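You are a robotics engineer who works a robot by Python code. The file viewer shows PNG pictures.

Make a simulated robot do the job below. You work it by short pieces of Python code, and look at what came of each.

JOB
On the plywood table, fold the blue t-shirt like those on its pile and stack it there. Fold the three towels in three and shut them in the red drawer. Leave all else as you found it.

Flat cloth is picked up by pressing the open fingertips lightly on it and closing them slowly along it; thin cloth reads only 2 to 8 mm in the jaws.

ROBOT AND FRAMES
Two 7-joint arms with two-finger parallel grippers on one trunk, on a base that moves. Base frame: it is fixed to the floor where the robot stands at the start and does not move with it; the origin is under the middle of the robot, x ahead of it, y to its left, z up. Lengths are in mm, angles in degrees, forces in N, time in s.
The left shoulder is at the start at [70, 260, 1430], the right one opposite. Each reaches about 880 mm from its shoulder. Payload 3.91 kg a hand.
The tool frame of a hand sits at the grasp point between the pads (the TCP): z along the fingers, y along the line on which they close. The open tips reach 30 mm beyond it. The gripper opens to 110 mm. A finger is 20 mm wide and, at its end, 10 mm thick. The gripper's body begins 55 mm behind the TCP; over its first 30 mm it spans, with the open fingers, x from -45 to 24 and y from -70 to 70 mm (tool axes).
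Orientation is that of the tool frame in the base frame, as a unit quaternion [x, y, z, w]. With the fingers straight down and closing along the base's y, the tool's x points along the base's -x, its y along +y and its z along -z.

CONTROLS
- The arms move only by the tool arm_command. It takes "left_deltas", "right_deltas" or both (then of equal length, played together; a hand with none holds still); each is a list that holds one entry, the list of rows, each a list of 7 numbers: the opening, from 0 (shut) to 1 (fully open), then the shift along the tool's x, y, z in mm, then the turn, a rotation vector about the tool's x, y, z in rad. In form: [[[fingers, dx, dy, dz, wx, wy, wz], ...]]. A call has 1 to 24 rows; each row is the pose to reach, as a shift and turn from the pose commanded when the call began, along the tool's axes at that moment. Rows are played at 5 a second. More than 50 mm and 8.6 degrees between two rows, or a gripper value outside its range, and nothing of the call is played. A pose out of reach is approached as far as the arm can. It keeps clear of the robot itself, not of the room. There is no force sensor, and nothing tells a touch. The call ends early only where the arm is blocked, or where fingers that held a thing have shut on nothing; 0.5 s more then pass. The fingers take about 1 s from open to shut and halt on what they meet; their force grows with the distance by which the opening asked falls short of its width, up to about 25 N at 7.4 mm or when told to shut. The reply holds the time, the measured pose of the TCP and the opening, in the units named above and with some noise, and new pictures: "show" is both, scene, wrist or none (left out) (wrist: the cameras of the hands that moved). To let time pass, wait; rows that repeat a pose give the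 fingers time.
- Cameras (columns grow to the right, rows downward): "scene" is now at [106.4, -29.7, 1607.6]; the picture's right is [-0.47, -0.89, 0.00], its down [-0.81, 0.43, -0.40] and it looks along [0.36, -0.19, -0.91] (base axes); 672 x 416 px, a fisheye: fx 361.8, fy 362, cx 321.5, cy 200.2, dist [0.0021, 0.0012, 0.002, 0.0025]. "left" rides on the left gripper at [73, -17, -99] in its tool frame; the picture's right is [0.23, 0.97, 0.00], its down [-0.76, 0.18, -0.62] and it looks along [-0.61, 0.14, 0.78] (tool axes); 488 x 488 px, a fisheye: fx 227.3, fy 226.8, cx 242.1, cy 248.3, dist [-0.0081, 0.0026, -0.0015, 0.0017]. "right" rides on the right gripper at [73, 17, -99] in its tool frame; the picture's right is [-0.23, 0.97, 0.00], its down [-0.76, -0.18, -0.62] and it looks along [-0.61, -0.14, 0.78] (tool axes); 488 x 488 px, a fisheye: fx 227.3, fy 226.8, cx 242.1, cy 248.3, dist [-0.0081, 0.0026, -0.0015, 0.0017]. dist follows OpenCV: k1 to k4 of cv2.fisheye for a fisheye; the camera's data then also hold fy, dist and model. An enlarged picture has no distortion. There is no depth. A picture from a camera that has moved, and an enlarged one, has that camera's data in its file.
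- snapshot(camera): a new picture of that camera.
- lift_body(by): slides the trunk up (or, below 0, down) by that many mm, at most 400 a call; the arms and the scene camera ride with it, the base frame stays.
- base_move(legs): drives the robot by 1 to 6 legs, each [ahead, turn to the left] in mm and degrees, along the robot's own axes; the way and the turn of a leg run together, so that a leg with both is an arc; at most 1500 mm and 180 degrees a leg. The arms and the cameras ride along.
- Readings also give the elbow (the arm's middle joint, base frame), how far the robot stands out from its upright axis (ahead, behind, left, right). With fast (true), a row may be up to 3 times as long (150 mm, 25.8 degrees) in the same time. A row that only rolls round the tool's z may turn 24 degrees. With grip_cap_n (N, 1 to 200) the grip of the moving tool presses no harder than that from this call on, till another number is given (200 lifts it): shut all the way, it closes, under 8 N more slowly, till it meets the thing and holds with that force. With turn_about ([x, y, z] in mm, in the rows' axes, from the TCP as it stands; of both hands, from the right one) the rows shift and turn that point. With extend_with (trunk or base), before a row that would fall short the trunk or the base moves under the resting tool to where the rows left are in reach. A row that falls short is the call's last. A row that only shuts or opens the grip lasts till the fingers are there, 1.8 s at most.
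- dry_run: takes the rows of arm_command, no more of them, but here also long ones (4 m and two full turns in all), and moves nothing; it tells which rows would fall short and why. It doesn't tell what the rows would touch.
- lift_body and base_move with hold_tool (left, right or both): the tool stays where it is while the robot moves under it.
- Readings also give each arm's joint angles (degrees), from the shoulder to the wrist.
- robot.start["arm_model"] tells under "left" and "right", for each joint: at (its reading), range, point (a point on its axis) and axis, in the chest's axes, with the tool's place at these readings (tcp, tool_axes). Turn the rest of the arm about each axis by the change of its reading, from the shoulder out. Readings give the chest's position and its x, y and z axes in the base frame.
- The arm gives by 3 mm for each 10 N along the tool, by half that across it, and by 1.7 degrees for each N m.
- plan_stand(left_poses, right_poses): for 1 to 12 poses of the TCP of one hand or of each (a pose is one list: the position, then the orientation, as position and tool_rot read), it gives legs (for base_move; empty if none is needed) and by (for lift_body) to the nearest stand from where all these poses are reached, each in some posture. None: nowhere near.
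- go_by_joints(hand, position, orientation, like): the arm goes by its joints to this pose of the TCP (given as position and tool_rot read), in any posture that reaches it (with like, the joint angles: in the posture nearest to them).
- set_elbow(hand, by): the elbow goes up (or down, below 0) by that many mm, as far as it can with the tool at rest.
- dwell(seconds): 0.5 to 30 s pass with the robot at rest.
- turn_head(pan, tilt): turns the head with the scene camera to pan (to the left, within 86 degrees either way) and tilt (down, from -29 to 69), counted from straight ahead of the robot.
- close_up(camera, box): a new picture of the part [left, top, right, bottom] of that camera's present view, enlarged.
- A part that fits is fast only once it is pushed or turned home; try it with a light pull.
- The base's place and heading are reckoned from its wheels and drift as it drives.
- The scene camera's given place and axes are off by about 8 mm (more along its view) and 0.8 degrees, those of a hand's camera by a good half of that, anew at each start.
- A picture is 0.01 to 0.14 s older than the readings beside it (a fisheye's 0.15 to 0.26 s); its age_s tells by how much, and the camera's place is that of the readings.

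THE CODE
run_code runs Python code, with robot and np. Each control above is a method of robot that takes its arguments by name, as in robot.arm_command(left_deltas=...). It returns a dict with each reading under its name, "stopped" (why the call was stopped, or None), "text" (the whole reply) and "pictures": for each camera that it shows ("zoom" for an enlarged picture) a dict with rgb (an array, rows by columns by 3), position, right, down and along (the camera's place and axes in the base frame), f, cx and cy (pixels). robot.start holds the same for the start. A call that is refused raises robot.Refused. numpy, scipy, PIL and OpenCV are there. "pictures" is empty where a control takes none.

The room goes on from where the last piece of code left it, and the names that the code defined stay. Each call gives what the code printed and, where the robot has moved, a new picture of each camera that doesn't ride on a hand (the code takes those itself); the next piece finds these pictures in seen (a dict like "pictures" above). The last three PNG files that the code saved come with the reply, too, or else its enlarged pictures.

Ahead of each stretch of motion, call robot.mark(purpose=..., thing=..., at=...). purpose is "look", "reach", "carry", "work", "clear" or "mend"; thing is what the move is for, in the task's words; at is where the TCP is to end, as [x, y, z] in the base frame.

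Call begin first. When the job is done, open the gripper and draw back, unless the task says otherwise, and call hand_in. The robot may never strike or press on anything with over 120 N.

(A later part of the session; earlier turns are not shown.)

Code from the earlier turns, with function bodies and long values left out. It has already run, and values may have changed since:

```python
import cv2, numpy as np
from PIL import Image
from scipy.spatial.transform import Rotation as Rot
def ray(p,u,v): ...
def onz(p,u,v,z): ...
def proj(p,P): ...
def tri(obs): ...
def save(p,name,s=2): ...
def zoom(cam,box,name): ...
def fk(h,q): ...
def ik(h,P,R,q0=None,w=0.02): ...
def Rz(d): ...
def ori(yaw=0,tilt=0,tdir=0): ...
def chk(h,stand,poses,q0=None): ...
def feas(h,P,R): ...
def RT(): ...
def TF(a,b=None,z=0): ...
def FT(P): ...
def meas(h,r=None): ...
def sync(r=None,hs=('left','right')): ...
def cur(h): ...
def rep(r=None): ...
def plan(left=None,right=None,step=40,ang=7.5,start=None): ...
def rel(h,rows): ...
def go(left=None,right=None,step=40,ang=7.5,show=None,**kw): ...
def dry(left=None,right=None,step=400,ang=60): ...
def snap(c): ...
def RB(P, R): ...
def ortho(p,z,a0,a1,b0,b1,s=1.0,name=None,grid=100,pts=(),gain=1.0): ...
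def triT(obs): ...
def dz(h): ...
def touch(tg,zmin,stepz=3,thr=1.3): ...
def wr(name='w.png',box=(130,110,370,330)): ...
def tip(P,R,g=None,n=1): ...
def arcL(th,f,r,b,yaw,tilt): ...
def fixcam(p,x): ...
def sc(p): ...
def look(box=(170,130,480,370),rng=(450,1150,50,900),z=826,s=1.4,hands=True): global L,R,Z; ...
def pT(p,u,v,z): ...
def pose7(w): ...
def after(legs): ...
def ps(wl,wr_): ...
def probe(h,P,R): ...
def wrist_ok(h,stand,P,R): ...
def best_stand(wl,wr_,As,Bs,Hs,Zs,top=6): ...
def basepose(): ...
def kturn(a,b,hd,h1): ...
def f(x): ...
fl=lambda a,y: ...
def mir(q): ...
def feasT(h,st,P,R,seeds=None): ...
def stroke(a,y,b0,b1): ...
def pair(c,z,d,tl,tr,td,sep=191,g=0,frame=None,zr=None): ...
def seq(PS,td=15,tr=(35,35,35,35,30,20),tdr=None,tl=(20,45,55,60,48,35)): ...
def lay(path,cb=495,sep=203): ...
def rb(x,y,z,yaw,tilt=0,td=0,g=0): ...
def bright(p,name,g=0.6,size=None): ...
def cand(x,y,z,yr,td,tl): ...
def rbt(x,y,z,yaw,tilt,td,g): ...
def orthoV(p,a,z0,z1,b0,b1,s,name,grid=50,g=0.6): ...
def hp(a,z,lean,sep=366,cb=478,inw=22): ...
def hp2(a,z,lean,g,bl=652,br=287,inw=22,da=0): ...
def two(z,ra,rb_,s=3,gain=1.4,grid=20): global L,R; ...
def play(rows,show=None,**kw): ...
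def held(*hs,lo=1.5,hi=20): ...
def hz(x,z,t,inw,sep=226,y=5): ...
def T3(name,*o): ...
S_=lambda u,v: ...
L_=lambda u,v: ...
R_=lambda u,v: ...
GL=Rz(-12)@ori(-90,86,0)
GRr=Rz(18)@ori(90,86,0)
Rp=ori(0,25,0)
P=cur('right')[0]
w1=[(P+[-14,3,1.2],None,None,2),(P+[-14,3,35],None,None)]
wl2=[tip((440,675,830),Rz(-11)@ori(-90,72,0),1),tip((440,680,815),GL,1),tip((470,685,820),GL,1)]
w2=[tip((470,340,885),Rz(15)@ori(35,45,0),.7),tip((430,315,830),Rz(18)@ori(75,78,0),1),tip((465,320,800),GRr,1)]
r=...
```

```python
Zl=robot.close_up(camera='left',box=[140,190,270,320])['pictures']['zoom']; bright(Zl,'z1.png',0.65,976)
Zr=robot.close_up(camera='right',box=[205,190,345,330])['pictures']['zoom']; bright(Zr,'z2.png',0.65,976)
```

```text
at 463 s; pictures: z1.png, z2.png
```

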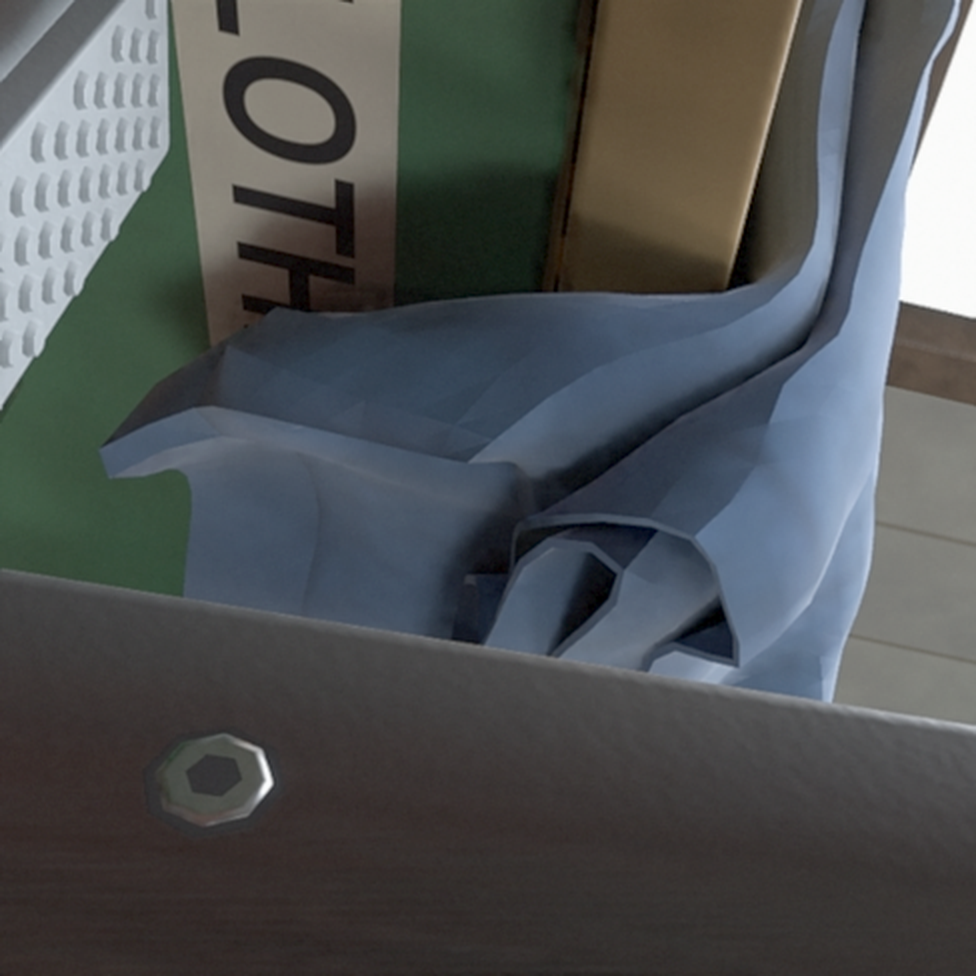

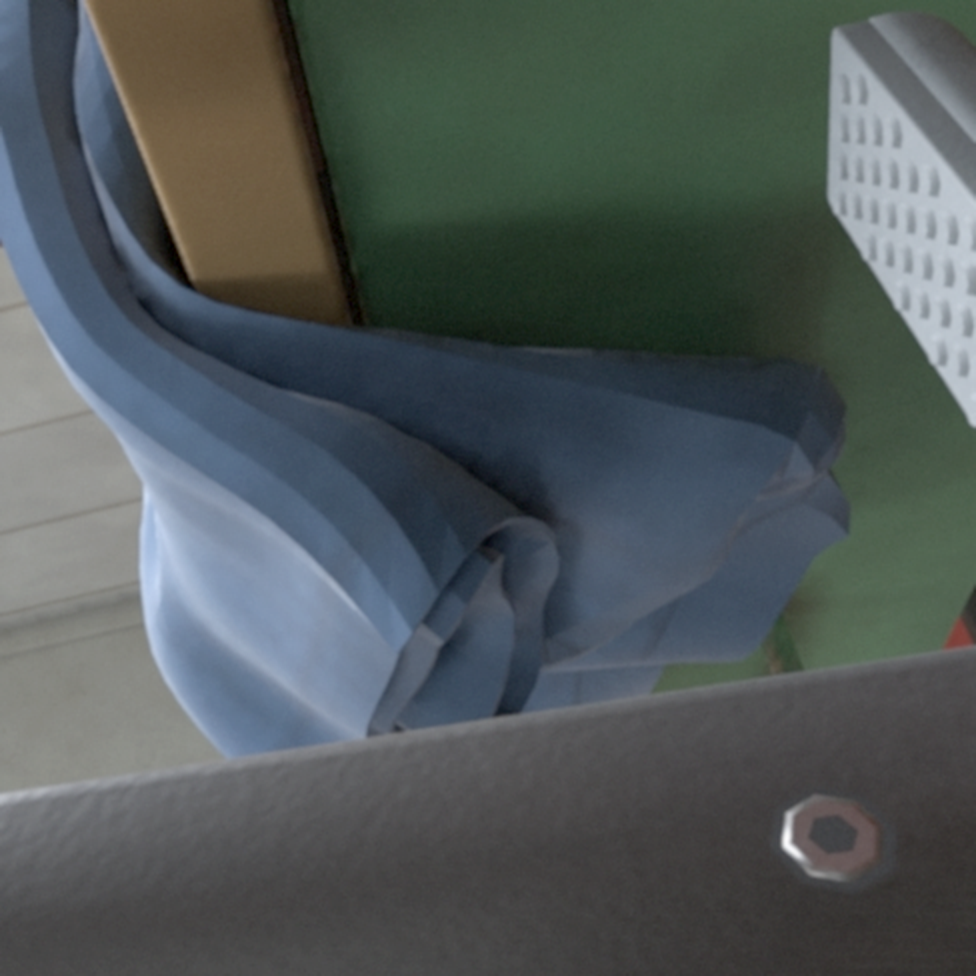

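```python
T3('L hem corner',S_(100,724),L_(660,522))
T3('L shoulder corner',S_(155,783),L_(200,407))
T3('L collar tip',S_(226,810),L_(103,455))
T3('R hem corner',S_(800,795),R_(505,520))
T3('R shoulder corner',S_(745,836),R_(820,368))
T3('R shoulder corner2',S_(715,845),R_(840,445))
def onb(p,u,v,b):
    A=pT(p,u,v,0.); C=FT(p['position']); s=(b-C[1])/(A[1]-C[1]); return C+(A-C)*s
def ray(p,u,v):
    d=np.array(p['along'])+np.array(p['right'])*(u-p['cx'])/p['f']+np.array(p['down'])*(v-p['cy'])/p['f']; return FT(p['position']),RT().T@d
def onb(p,u,v,b):
    C,d=ray(p,u,v); return (C+d*(b-C[1])/d[1]).round(0)
print([onb(Zl,u/2,v/2,640) for u,v in((725,290),(555,290),(800,275),(835,335),(660,522))])
print([onb(Zr,u/2,v/2,378) for u,v in((195,290),(360,322),(100,330),(505,520))])
```

```text
L hem corner [463.9 640.6 817. ] [0.1 0.1]
L shoulder corner [475.5 629.8 760.2] [1.4 1.4]
L collar tip [478.7 606.3 741.7] [1.7 1.7]
R hem corner [457.4 388.8 777.6] [0.2 0.2]
R shoulder corner [476.9 402.8 723.3] [2.2 2.2]
R shoulder corner2 [471.7 415.3 721.7] [0.3 0.3]
[array([504., 640., 819.]), array([497., 640., 798.]), array([510., 640., 829.]), array([500., 640., 835.]), array([464., 640., 817.])]
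[array([501., 378., 815.]), array([489., 378., 791.]), array([498., 378., 830.]), array([452., 378., 779.])]
at 463 s; pictures: none, as the robot has not moved
```

```python
def low(h,a,b,z,t,g=1):
    R_=Rz(-12)@ori(-90,t,0) if h=='left' else Rz(18)@ori(90,t,0)
    y=R_[:,1]*np.sign(R_[2,1]); return tip(np.array([a,b,z])+y*g*55,R_,g)
wl=[low('left',470,672,750,90),low('left',487,655,749,90),low('left',489,634,750,90)]
wr_=[low('right',468,345,714,98),low('right',486,380,711,100),low('right',489,406,712,100)]
wl2=[low('left',488,633,760,90),low('left',468,632,777,90),low('left',462,631,796,90)]
wr2=[low('right',488,406,724,100),low('right',460,403,741,98),low('right',436,400,767,94)]
r=dry(wl+wl2,wr_+wr2,step=40,ang=9)
if 'every row' in r['text']:
    r=go(wl,wr_,step=20)
    wr('w0.png',(120,150,360,340))
    r=go(wl2,wr2,step=12)
    Zs=sc(robot.close_up(camera='scene',box=[240,90,400,250])['pictures']['zoom']); bright(Zs,'z3.png',0.6,1008)
    wr('w.png',(120,150,360,340))
```

```text
every row is in reach
left T [459.4 640.5 805.2] dev [-0.2  0.2  0.2] angdev 0.2 w 109.9 q [31, 25, -96, 79, 67, -18, -46]
right T [452.1 394.7 760.5] dev [ 0.3  0.8 -0.5] angdev 0.1 w 109.9 q [16, 9, -65, 56, 50, 20, -51]
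t 464.8 base T [-114.9  485.7] hd -0.8 chest z 1244.5 stopped None
left T [432.8 637.2 851.6] dev [ 0.1 -0.   0.6] angdev 0.1 w 109.9 q [30, 29, -94, 95, 70, -21, -58]
right T [404.2 390.2 819.2] dev [ 0.3  0.6 -0.6] angdev 0.4 w 109.9 q [13, 21, -70, 88, 50, -1, -65]
t 467.4 base T [-114.8  485.7] hd -0.8 chest z 1244.5 stopped None
at 469 s; pictures: scene, w0.png, z3.png, w.png
```

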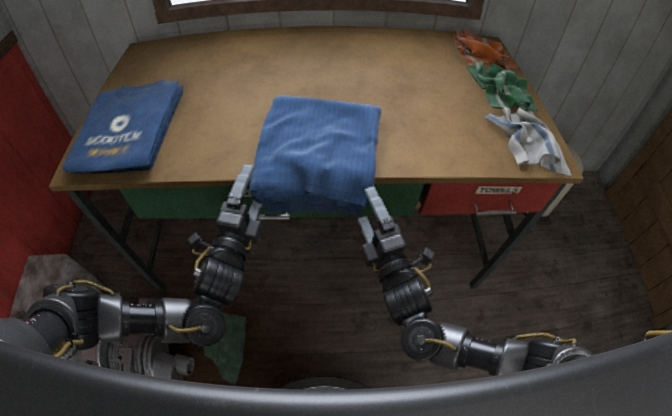

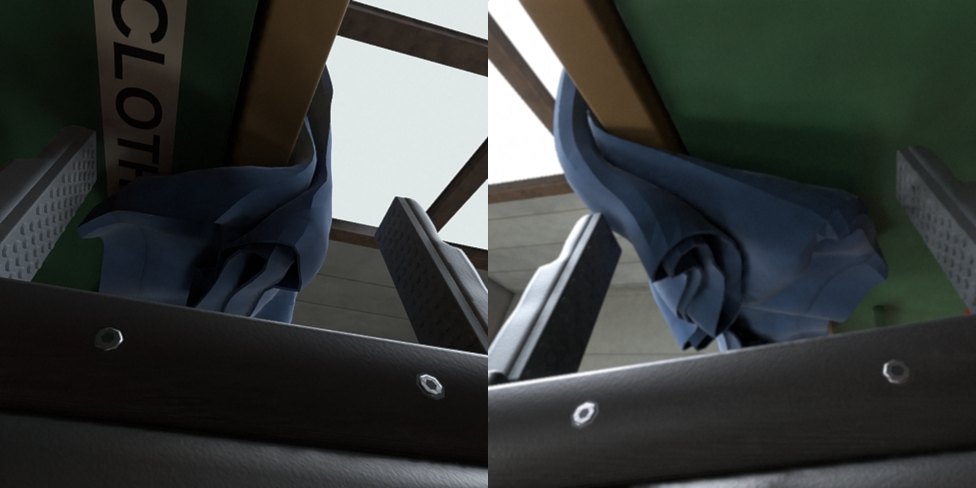

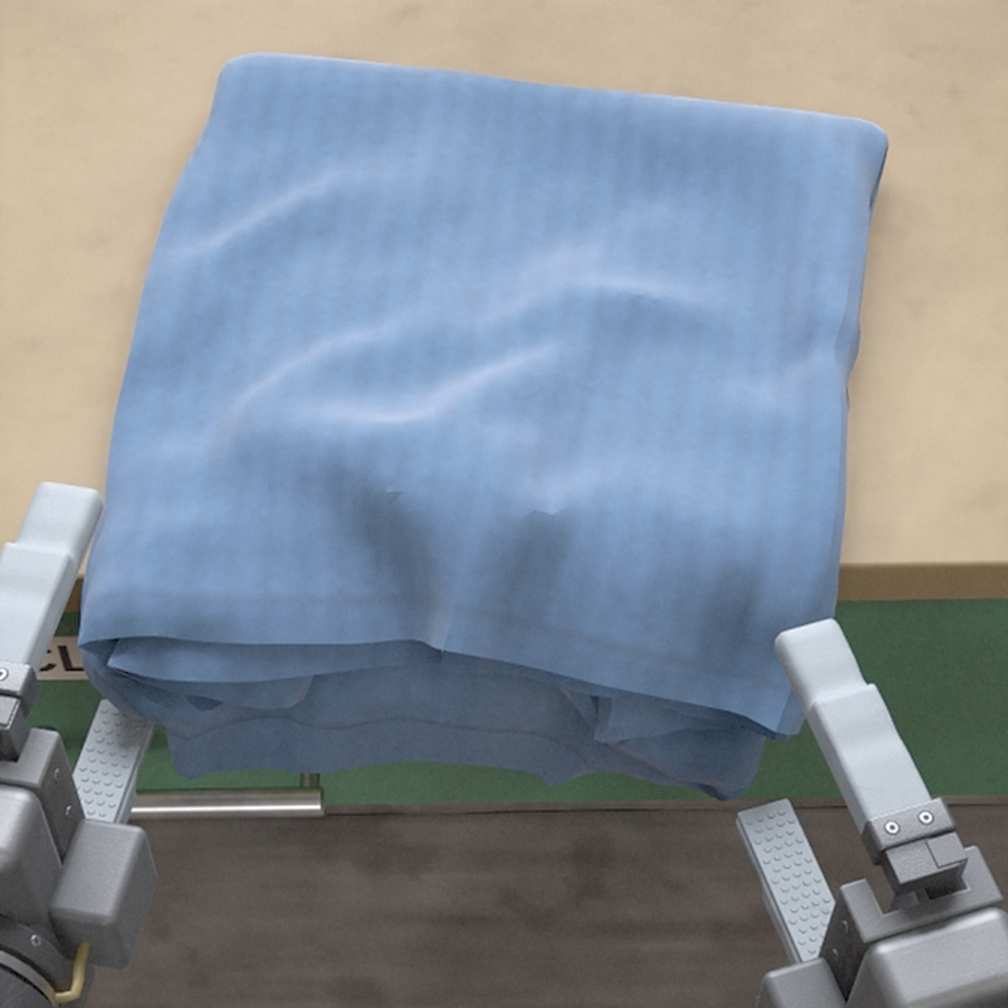

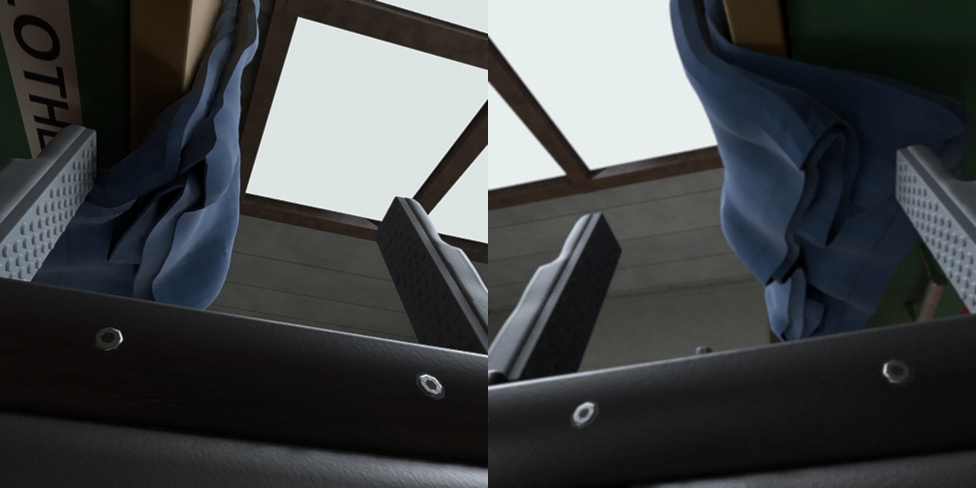

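```python
def lowr(a,b,z,yw,t=90,g=1):
    R_=Rz(yw)@ori(90,t,0); y=R_[:,1]*np.sign(R_[2,1]); return tip(np.array([a,b,z])+y*g*55,R_,g)
wl=[low('left',474,629,806,90),low('left',488,626,812,90,.7),low('left',488,625,827,90,0)+(),low('left',488,625,827,90,0)]
wl[2]=wl[2][:3]+(4,)
wr_=[lowr(445,365,755,32),lowr(475,350,748,46),lowr(491,362,747,48),lowr(491,366,747,48)]
wr2=[lowr(491,414,748,48)]
wr3=[lowr(466,415,770,44),lowr(455,413,795,32),lowr(466,408,812,22,90,.7),lowr(468,406,828,18,90,0)]
r=dry(wl+[(None,None,None)]*5,wr_+wr2+wr3,step=40,ang=9)
if 'every row' in r['text']:
    r=go(wl,wr_,step=15)
    if held('left'):
        r=go(None,wr2,step=12)
    Zs=sc(robot.close_up(camera='scene',box=[240,90,400,250])['pictures']['zoom']); bright(Zs,'z3.png',0.6,1008)
    wr('w.png',(120,150,360,340))
```

```text
every row is in reach
left T [458.5 631.8 827.7] dev [-0.1  0.6  0.7] angdev 0.3 w 7.7 q [30, 26, -92, 85, 65, -19, -51]
right T [471.  343.9 801.7] dev [ 0.1  0.2 -0.3] angdev 0.1 w 109.9 q [31, 33, -75, 73, 22, 23, -41]
t 472.0 base T [-114.8  485.7] hd -0.8 chest z 1244.6 stopped None
left T [458.6 631.9 827.5] dev [-0.   0.6  0.5] angdev 0.3 w 7.7 q [30, 26, -92, 85, 65, -19, -51]
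right T [471.1 392.6 802.9] dev [ 0.2  0.9 -0.1] angdev 0.1 w 109.9 q [31, 28, -76, 73, 21, 19, -43]
t 473.6 base T [-114.9  485.7] hd -0.8 chest z 1244.6 stopped None
at 474 s; pictures: scene, z3.png, w.png
```

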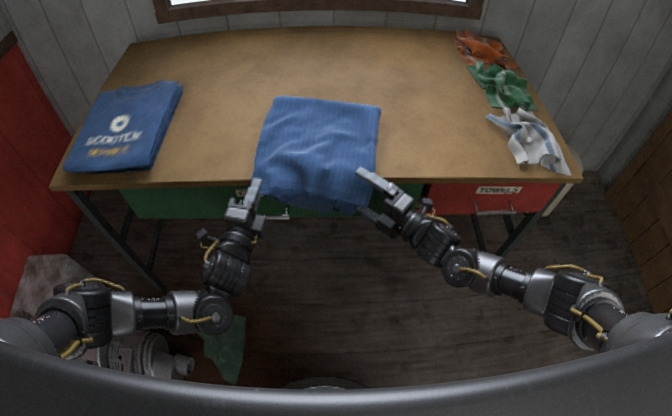

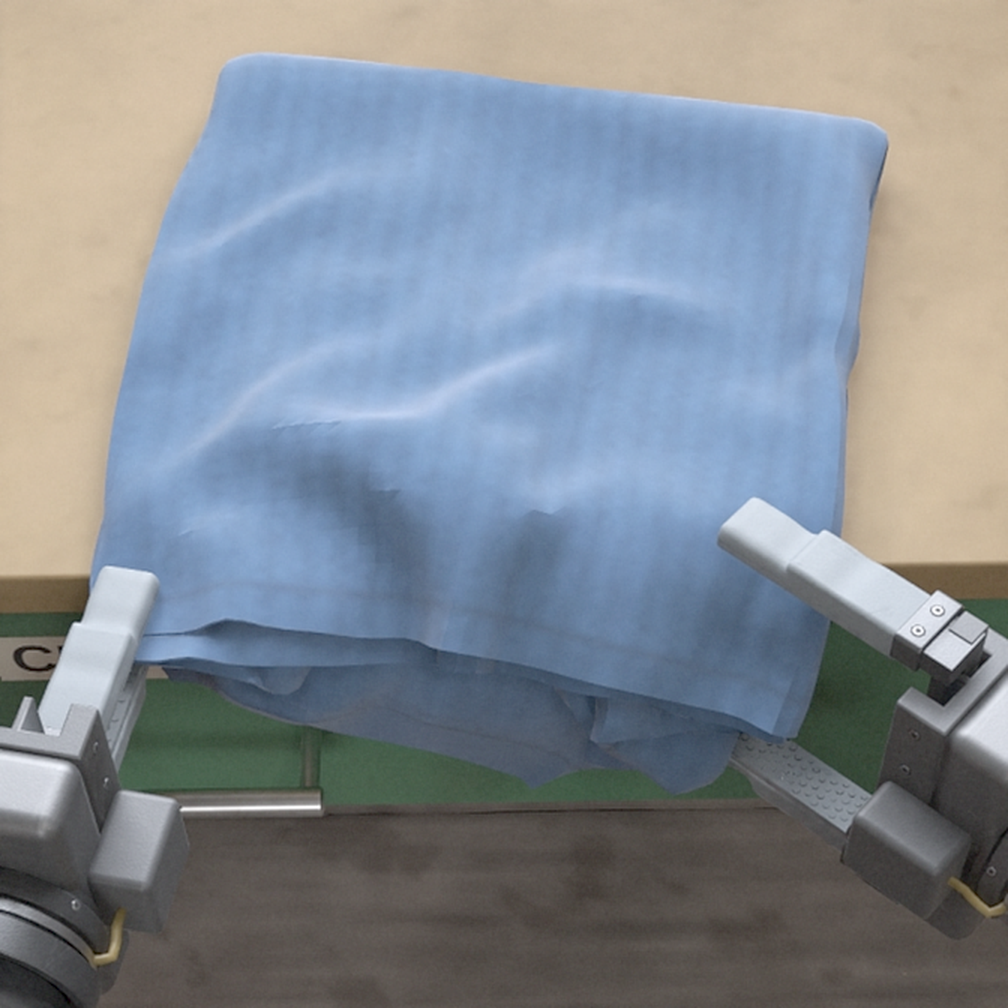

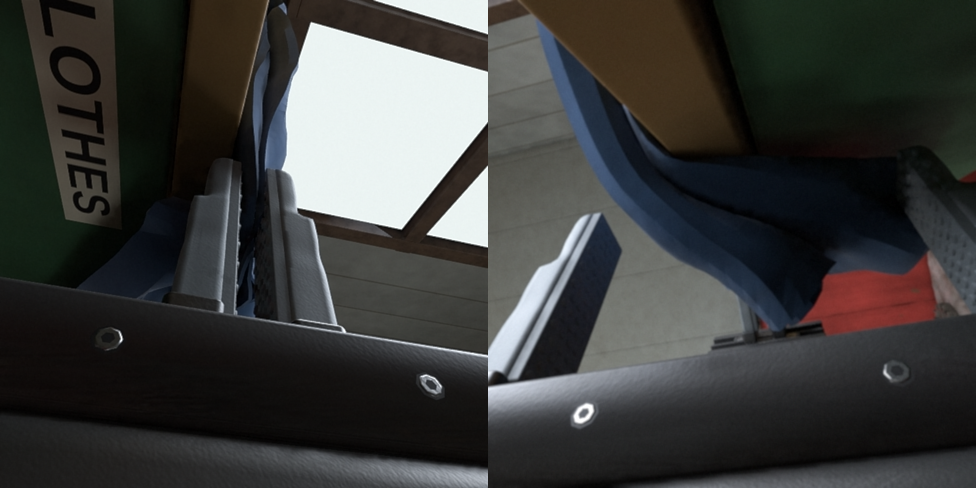

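```python
r=go(None,[lowr(488,422,752,48),lowr(470,424,772,45),lowr(460,420,797,34)],step=10)
Zs=sc(robot.close_up(camera='scene',box=[240,90,400,250])['pictures']['zoom']); bright(Zs,'z3.png',0.6,1008)
Zr=robot.close_up(camera='right',box=[140,130,380,340])['pictures']['zoom']; bright(Zr,'z2.png',0.55,732)
```

```text
left T [458.4 631.8 827.5] dev [-0.2  0.6  0.5] angdev 0.3 w 7.7 q [30, 26, -92, 85, 65, -18, -51]
right T [434.7 403.6 852.2] dev [-0.5  0.4  0.2] angdev 0.4 w 109.9 q [25, 30, -75, 94, 33, -4, -54]
t 475.8 base T [-114.8  485.7] hd -0.8 chest z 1245.0 stopped None
at 476 s; pictures: scene, z3.png, z2.png
```

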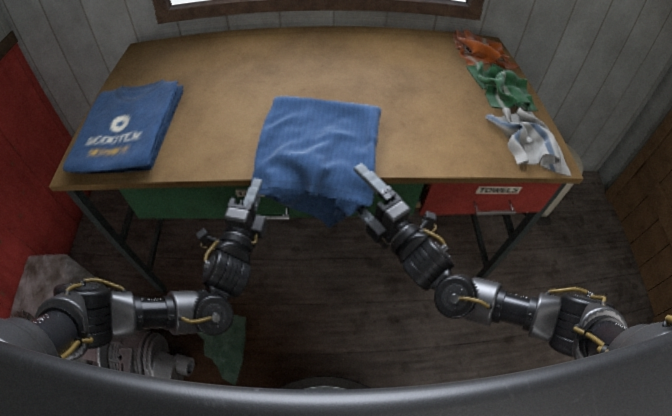

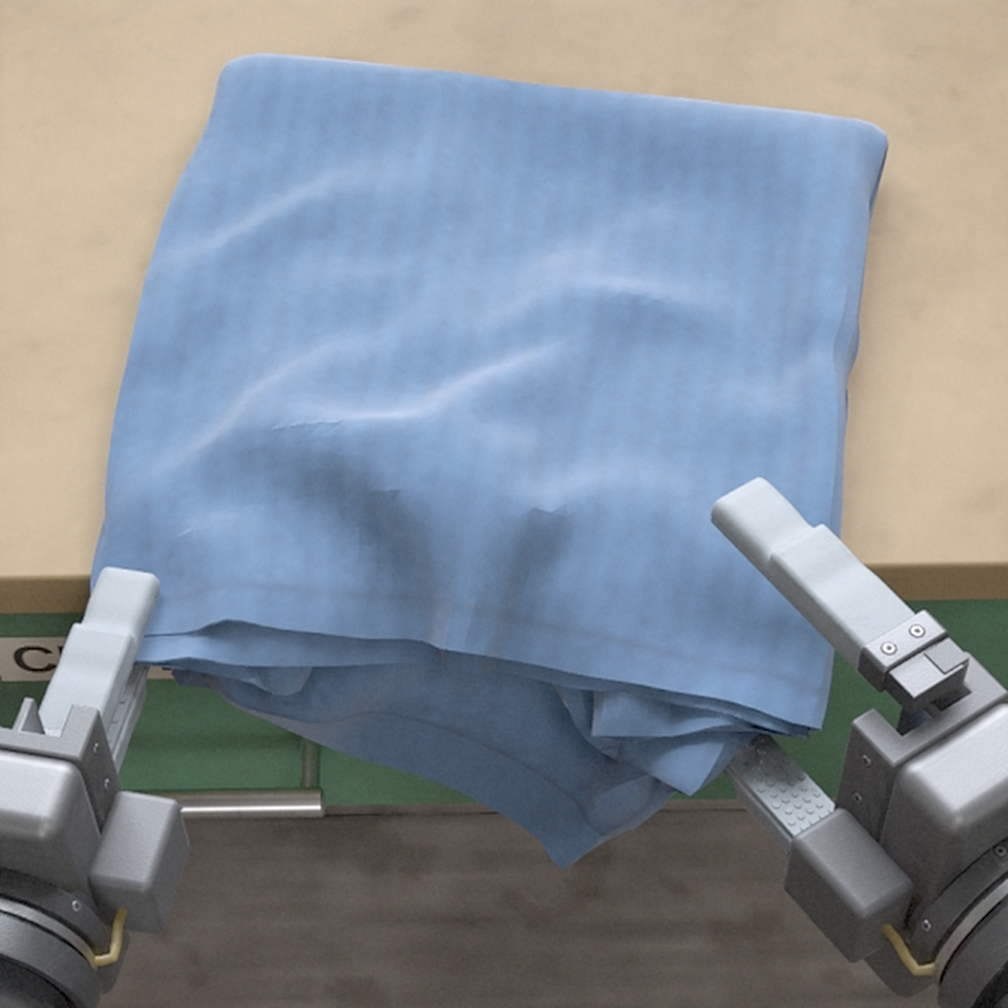

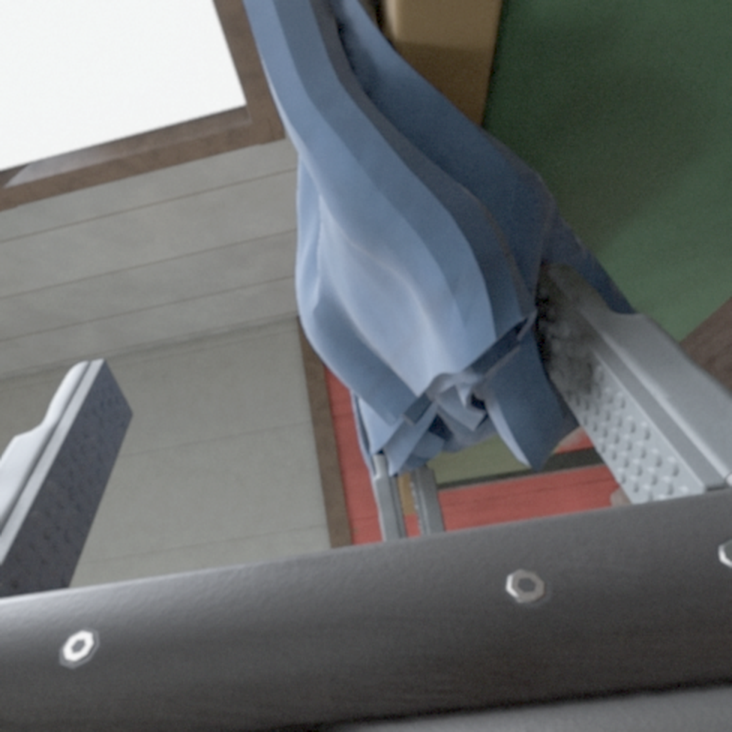

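```python
r=go(None,[lowr(472,406,800,28),lowr(484,402,808,22,90,.85)],step=10)
Zr=robot.close_up(camera='right',box=[140,130,380,340])['pictures']['zoom']; bright(Zr,'z1.png',0.55,732)
r=go(None,[lowr(485,402,828,18,90,0)[:3]+(6,),lowr(485,402,828,18,90,0)],step=10)
Zs=sc(robot.close_up(camera='scene',box=[240,90,400,250])['pictures']['zoom']); bright(Zs,'z3.png',0.6,1008)
Zr=robot.close_up(camera='right',box=[140,130,380,340])['pictures']['zoom']; bright(Zr,'z2.png',0.55,732)
```

```text
left T [458.5 631.8 827.5] dev [-0.1  0.5  0.5] angdev 0.3 w 7.7 q [30, 26, -92, 85, 65, -18, -51]
right T [456.  391.1 854.3] dev [-0.2  0.3 -0.4] angdev 0.2 w 94.1 q [22, 24, -71, 92, 41, -11, -60]
t 477.3 base T [-114.9  485.7] hd -0.8 chest z 1245.0 stopped None
left T [458.6 631.9 827.4] dev [-0.   0.6  0.4] angdev 0.3 w 7.7 q [30, 26, -92, 85, 65, -18, -51]
right T [456.5 393.6 828.1] dev [0.  0.8 0.1] angdev 0.1 w 7.7 q [20, 20, -70, 86, 45, -8, -61]
t 479.0 base T [-114.9  485.7] hd -0.8 chest z 1245.0 stopped None
at 479 s; pictures: scene, z1.png, z3.png, z2.png
```

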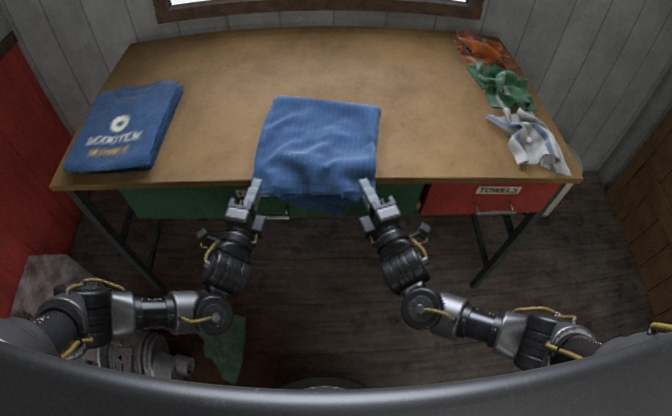

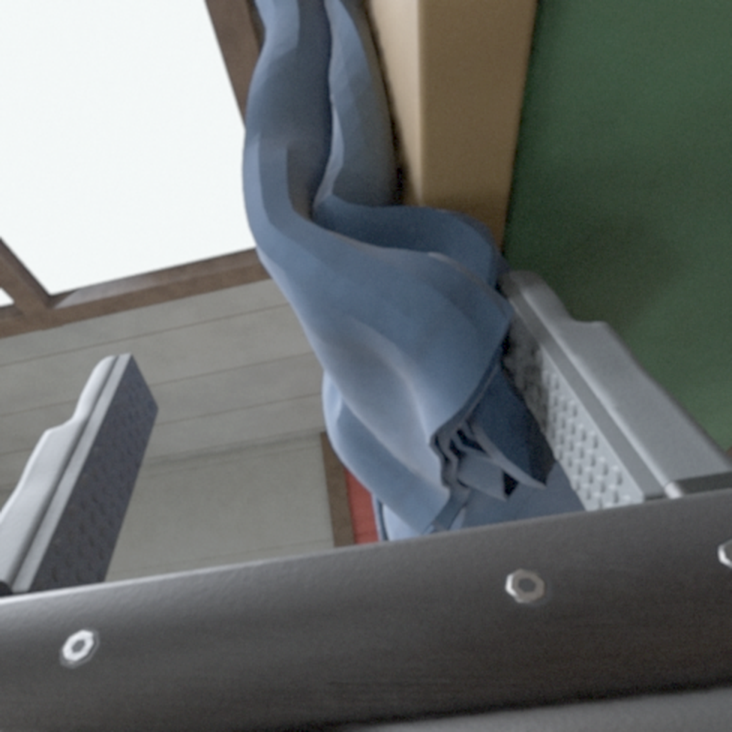

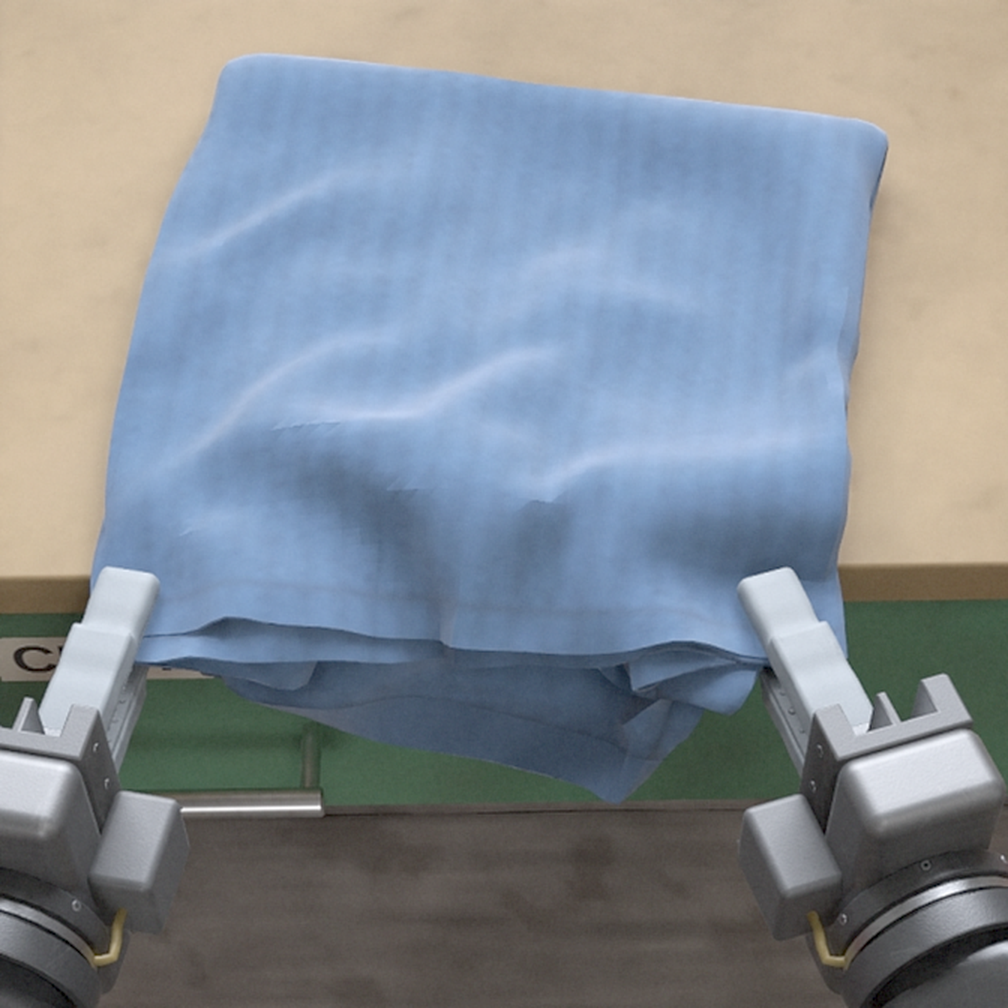

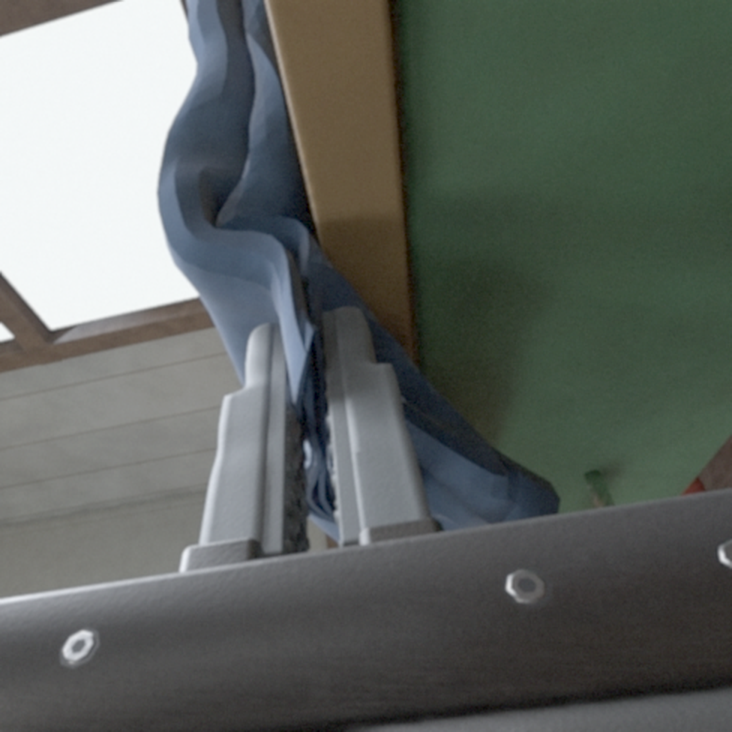

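```python
def pk(al,ar,zl,zr,t,bl,br,inl=12,inr=18,side=0,frame=None,g=0):
    """packet grips: t pitch from vertical toward +a; inl/inr: in-plane inward angle; side: extra in-plane lean toward +b"""
    Ry=Rot.from_rotvec([0,-np.radians(t),0]).as_matrix()
    l=tip((al,bl,zl),Ry@ori(-90,side-inl,90),g); r_=tip((ar,br,zr),Ry@ori(90,side+inr,90),g)
    if frame is not None:
        out=[]
        for w in (l,r_):
            P=Rz(-frame[2])@(w[0]-[frame[0],frame[1],0]); R_=Rz(-frame[2])@w[1]; out.append(RB(P,R_)+(g,1))
        l,r_=out
    return l,r_
print(np.degrees(Rot.from_matrix(pk(488,485,827,828,90,625,402)[0][1].T@cur('left')[1]).magnitude()),np.degrees(Rot.from_matrix(pk(488,485,827,828,90,625,402)[1][1].T@cur('right')[1]).magnitude()))
LIFT=[pk(510,508,900,898,65,622,399),pk(570,568,1010,1003,40,615,392),pk(620,620,1130,1120,20,605,381,8,16),pk(400,400,1180,1170,5,597,373,4,16)]
for stand in ((405,512,50),(420,510,45),(390,510,54)):
  for inl,inr,t0 in ((-10,18,-8),(-15,22,-12),(-5,22,0)):
    W=LIFT+[pk(535,535,1160,1150,t0,1138,914,inl,inr,frame=stand),pk(680,675,1010,1000,t0*.5,1138,914,inl,inr,frame=stand),pk(820,808,875,875,0,1138,914,inl,inr,frame=stand)]
    d=robot.dry_run(**{h+'_deltas':rel(h,rows) for h,rows in plan([w[0] for w in W],[w[1] for w in W],105,25).items()})['text']
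    print(stand,inl,inr,t0,len(plan([w[0] for w in W],[w[1] for w in W],105,25)['left']),' | '.join(x[:135] for x in d.split('\n')))
```

```text
2.7614028947643335e-15 4.1627877021722906e-15
(405, 512, 50) -10 18 -8 15 left hand would fall short: row 15 (row 15: joint 3 at its end (1 is at the shoulder); short by 62.0 mm and 1.0 degrees; the last pose 
(405, 512, 50) -15 22 -12 15 left hand would fall short: row 15 (row 15: joint 3 at its end (1 is at the shoulder); short by 52.0 mm and 2.0 degrees; another postur
(405, 512, 50) -5 22 0 15 left hand would fall short: row 15 (row 15: joint 3 at its end (1 is at the shoulder); short by 73.0 mm and 0.0 degrees; the last pose 
(420, 510, 45) -10 18 -8 16 left hand would fall short: row 16 (row 16: joint 3 at its end (1 is at the shoulder); short by 6.0 mm and 0.0 degrees; another posture
(420, 510, 45) -15 22 -12 16 every row is in reach
(420, 510, 45) -5 22 0 16 left hand would fall short: row 16 (row 16: joint 3 at its end (1 is at the shoulder); short by 19.0 mm and 0.0 degrees; another postur
(390, 510, 54) -10 18 -8 15 left hand would fall short: row 14, 15 (row 14: joint 3 at its end (1 is at the shoulder); short by 29.0 mm and 1.0 degrees; no clear p
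(390, 510, 54) -15 22 -12 15 left hand would fall short: row 14, 15 (row 14: joint 3 at its end (1 is at the shoulder); short by 18.0 mm and 0.0 degrees; no clear p
(390, 510, 54) -5 22 0 15 left hand would fall short: row 14, 15 (row 14: joint 3 at its end (1 is at the shoulder); short by 25.0 mm and 0.0 degrees; no clear p
at 479 s; pictures: scene
```

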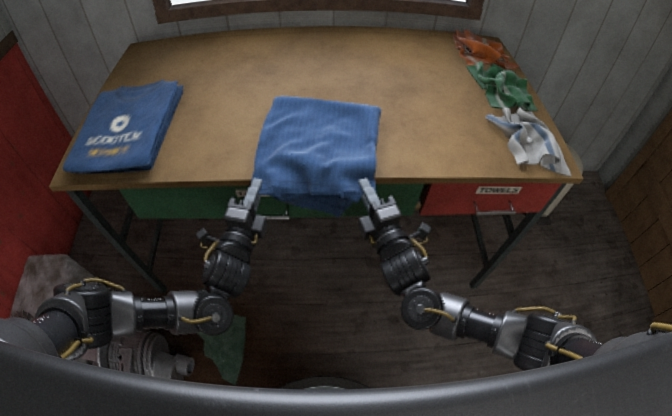

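```python
for stand in ((436,508,38),(430,512,42)):
  for inl0,inr0,t0,inl1,inr1,t1 in ((0,25,-15,-5,18,0),(0,30,-20,-10,18,-8),(5,22,-10,0,18,0),(0,25,-15,-15,22,-12)):
    W=LIFT+[pk(535,535,1160,1150,t0,1138,914,inl0,inr0,frame=stand),pk(680,675,1010,1000,(t0+t1)*.5,1138,914,(inl0+inl1)/2,(inr0+inr1)/2,frame=stand),pk(820,808,875,875,t1,1138,914,inl1,inr1,frame=stand)]
    d=robot.dry_run(**{h+'_deltas':rel(h,rows) for h,rows in plan([w[0] for w in W],[w[1] for w in W],85,25).items()})['text']
    print(stand,inl0,inr0,t0,inl1,inr1,t1,len(plan([w[0] for w in W],[w[1] for w in W],85,25)['left']),' | '.join(x[:125] for x in d.split('\n')))
```

```text
(436, 508, 38) 0 25 -15 -5 18 0 20 every row is in reach
(436, 508, 38) 0 30 -20 -10 18 -8 20 left hand would fall short: row 14 (row 14: joint 3, 5 at its end (1 is at the shoulder); short by 21.0 mm and 3.0 degrees; a
(436, 508, 38) 5 22 -10 0 18 0 20 right hand would fall short: row 14 (row 14: the arm would meet the robot's body; short by 8.0 mm and 1.0 degrees; another po
(436, 508, 38) 0 25 -15 -15 22 -12 20 left hand would fall short: row 20 (row 20: joint 3 at its end (1 is at the shoulder); short by 8.0 mm and 0.0 degrees; anoth
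(430, 512, 42) 0 25 -15 -5 18 0 20 every row is in reach
(430, 512, 42) 0 30 -20 -10 18 -8 20 left hand would fall short: row 20 (row 20: joint 3 at its end (1 is at the shoulder); short by 33.0 mm and 1.0 degrees; anot
(430, 512, 42) 5 22 -10 0 18 0 20 every row is in reach
(430, 512, 42) 0 25 -15 -15 22 -12 20 left hand would fall short: row 20 (row 20: joint 3 at its end (1 is at the shoulder); short by 44.0 mm and 2.0 degrees; anot
at 479 s; pictures: scene
```

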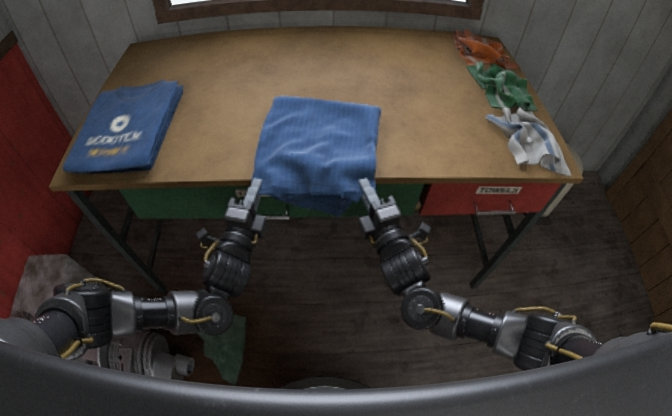

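```python
robot.mark(purpose='carry',thing='blue t-shirt',at=TF(820,1138,905).tolist())
r=go([w[0] for w in LIFT[:3]],[w[1] for w in LIFT[:3]],step=25,ang=5)
if held('left','right'):
    w=pk(560,560,1180,1170,12,600,376,6,16); r=go([w[0]],[w[1]],step=25,ang=5)
Zs=sc(robot.close_up(camera='scene',box=[210,0,430,220])['pictures']['zoom']); bright(Zs,'z3.png',0.6,1008)
L=snap('left'); R=snap('right')
Image.fromarray((255*(np.hstack([L['rgb'],R['rgb']])/255.)**.8).astype(np.uint8)).resize((1464,732),Image.LANCZOS).save('w.png')
```

```text
left T [ 609.5  609.8 1158.9] dev [-0.3  0.6  1. ] angdev 0.3 w 7.7 q [105, 8, -86, 46, -84, 0, 38]
right T [ 610.1  373.6 1147.1] dev [-0.   0.9  0. ] angdev 0.3 w 7.4 q [100, 9, -74, 44, -84, -4, 32]
t 483.2 base T [-114.9  485.7] hd -0.8 chest z 1245.0 stopped None
left T [ 554.3  604.  1209.2] dev [0.5 0.9 0. ] angdev 0.2 w 7.7 q [118, 7, -104, 54, -85, 24, 48]
right T [ 553.4  368.9 1198.7] dev [-0.6  1.2  0.5] angdev 0.2 w 7.4 q [111, 12, -90, 57, -85, 18, 46]
t 485.9 base T [-114.8  485.7] hd -0.8 chest z 1245.0 stopped None
at 488 s; pictures: scene, z3.png, w.png
```

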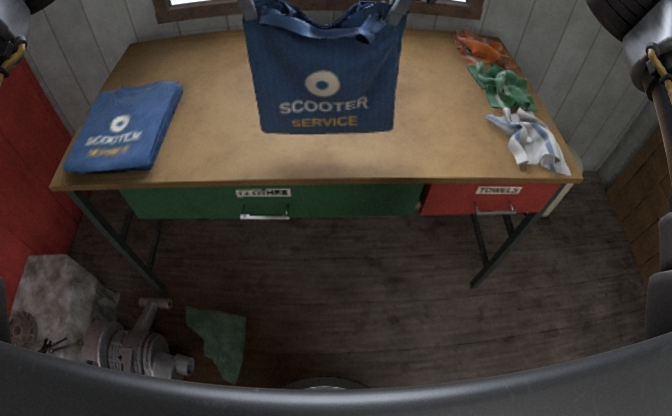

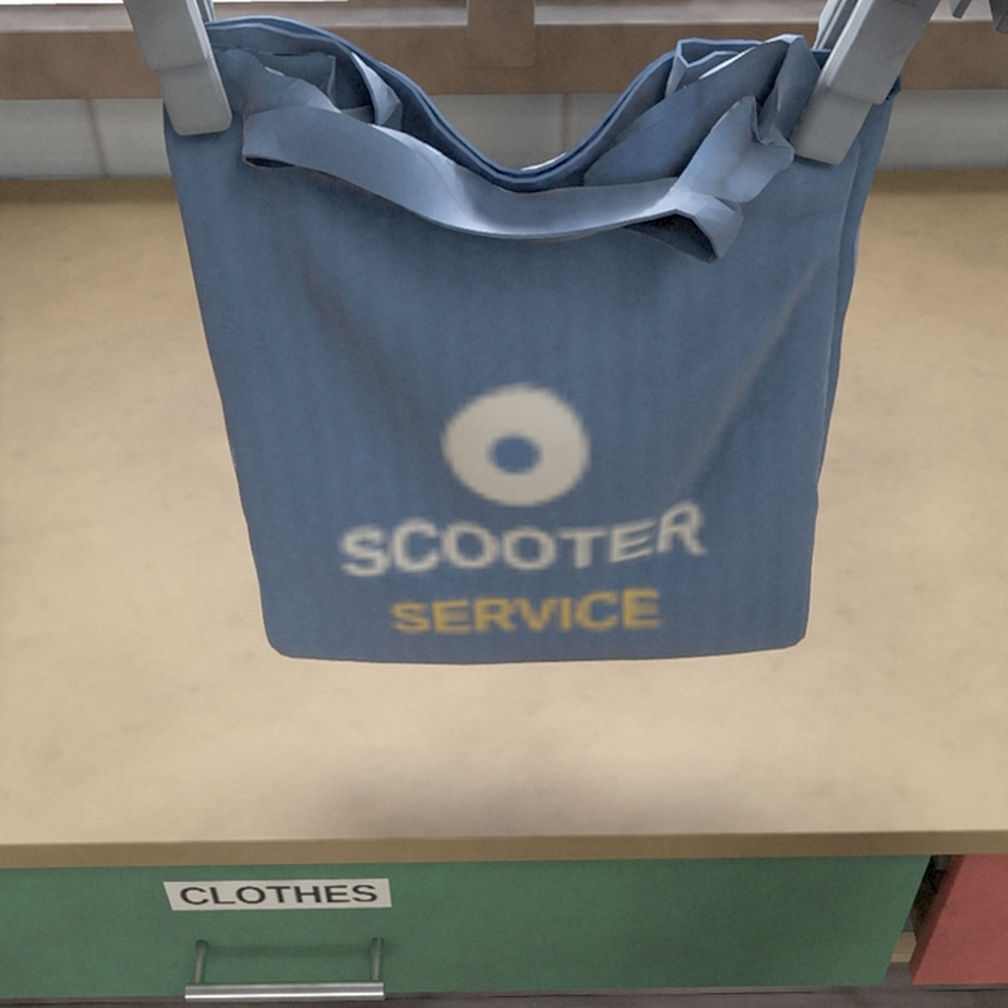

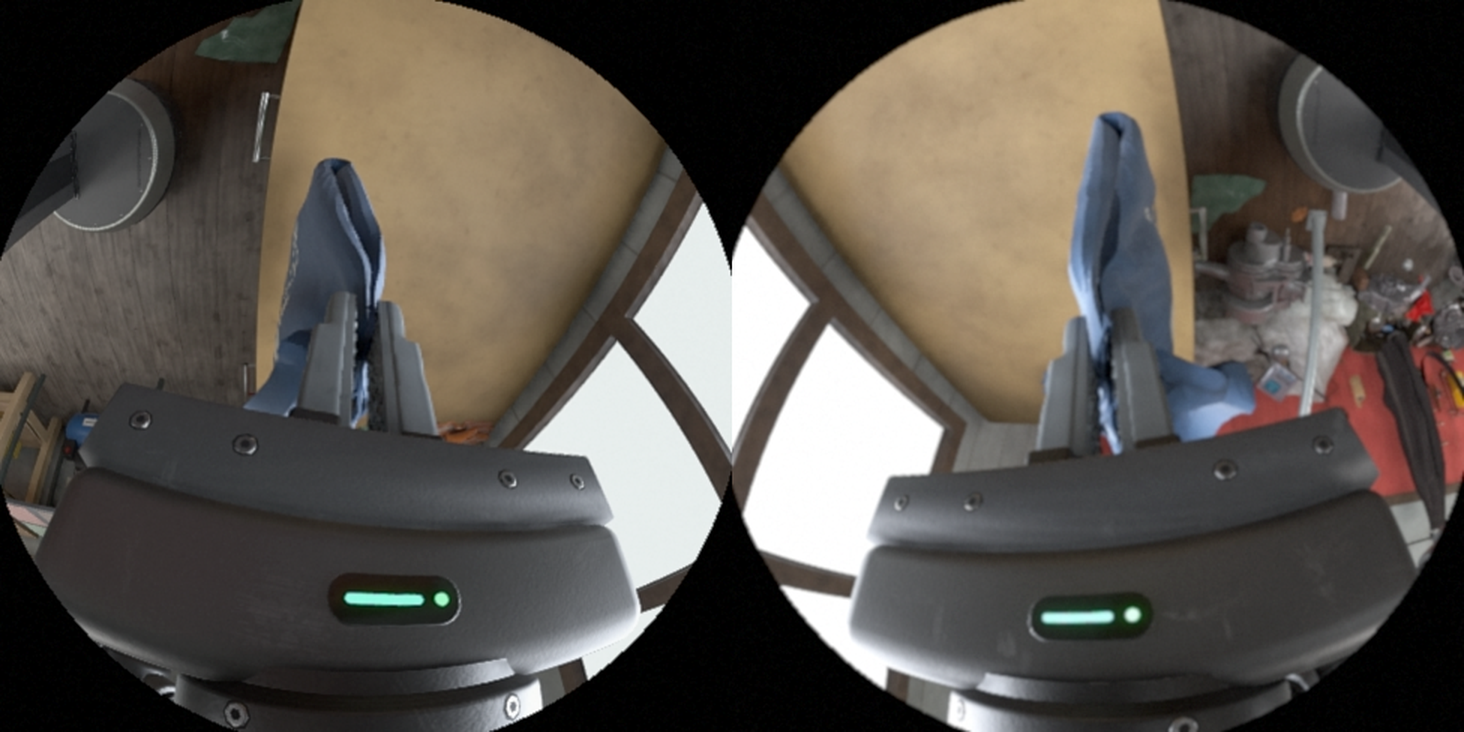

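```python
T3('L',S_(272,652),(L,333/1.5,159/1.5))
T3('R',S_(803,644),(R,(1113-732)/1.5,114/1.5))
orthoV(Zs,552,850,1260,320,680,2.4,'o.png',grid=25)
```

```text
Traceback (most recent call last):
  File "code174", line 1, in <module>
    T3('L',S_(272,652),(L,333/1.5,159/1.5))
    ~~^^^^^^^^^^^^^^^^^^^^^^^^^^^^^^^^^^^^^
  File "code156", line 2, in T3
    def T3(name,*o): print(name,*triT(list(o)))
                                 ~~~~^^^^^^^^^
  File "code15", line 3, in triT
    X,e=tri(obs); return FT(X),np.round(e,1)
        ~~~^^^^^
  File "code2", line 32, in tri
    d=ray(p,u,v); M=np.eye(3)-np.outer(d,d); A+=M; b+=M@np.array(p['position'])
                    ~~~~~~~~~^~~~~~~~~~~~~~
ValueError: operands could not be broadcast together with shapes (3,3) (6,6)
at 488 s; pictures: none, as the robot has not moved
```

```python
def ray(p,u,v):
    x=(u-p['cx'])/p['f']; y=(v-p['cy'])/p.get('fy',p['f'])
    if p.get('model')=='fisheye' or (p.get('dist') is not None and len(p.get('dist'))==4):
        td=np.hypot(x,y); k_=p['dist']; t=td
        for _ in range(10): t=td/(1+k_[0]*t**2+k_[1]*t**4+k_[2]*t**6+k_[3]*t**8)
        s=np.sin(t)/max(td,1e-9); c=np.array([x*s,y*s,np.cos(t)])
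    else: c=np.array([x,y,1.])
    d=np.array(p['right'])*c[0]+np.array(p['down'])*c[1]+np.array(p['along'])*c[2]
    return d/np.linalg.norm(d)
for p in (L,Zs):
    print(p.get('model'),proj(p,np.array(p['position'])+300*ray(p,100,120)))
T3('L',S_(272,652),(L,333/1.5,159/1.5))
T3('R',S_(803,644),(R,(1113-732)/1.5,114/1.5))
orthoV(Zs,552,850,1260,320,680,2.4,'o.png',grid=25)
```

```text
fisheye [100. 120.]
None [100. 120.]
L [574.8 620.2 889.3] [0.9 0.9]
R [572.3 342.4 897. ] [5.6 5.6]
at 488 s; pictures: o.png
```

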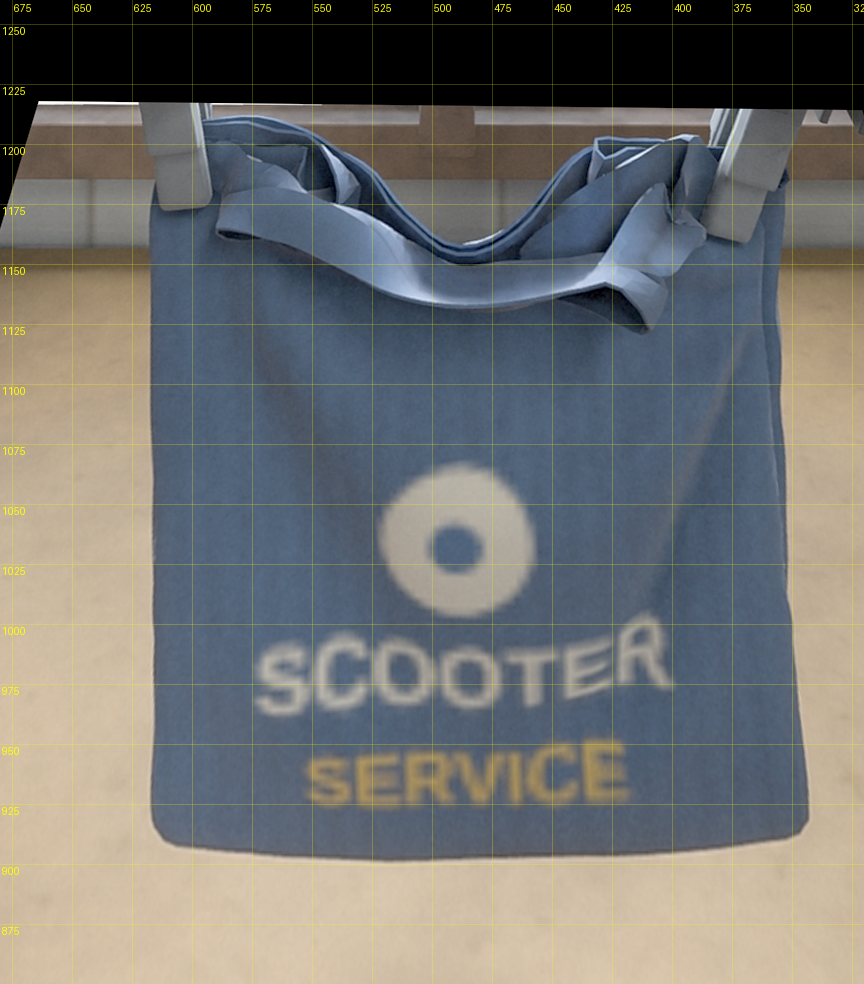

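```python
w=pk(360,360,1190,1176,2,605,371,4,17); r=go([w[0]],[w[1]],step=25,ang=5)
if held('left','right'):
    a0,b0,h0=basepose()
    r=robot.base_move(legs=[[60,3.6-h0],[478,0],[0,36.5]]); print(r['stopped']); sync(r); rep()
    look(box=(90,60,370,340),rng=(470,950,780,1280),z=856,s=2)
```

```text
left T [ 358.5  607.9 1220.6] dev [-0.4  0.8  0.7] angdev 0.3 w 7.4 q [136, 20, -110, 108, -68, 38, 90]
right T [ 358.9  363.2 1205.7] dev [-0.1  1.   1. ] angdev 0.3 w 7.4 q [124, 29, -96, 111, -70, 31, 90]
t 490.3 base T [-114.9  485.7] hd -0.8 chest z 1244.1 stopped None
None
left T [ 708.4  919.9 1220.2] dev [0. 0. 0.] angdev 0.0 w 7.4 q [136, 20, -110, 108, -68, 38, 90]
right T [ 867.9  734.5 1205.4] dev [0. 0. 0.] angdev 0.0 w 7.4 q [124, 29, -96, 111, -70, 31, 89]
t 496.2 base T [432.4 522.6] hd 40.3 chest z 1244.1 stopped None
at 497 s; pictures: scene, z.png, o.png, w.png
```

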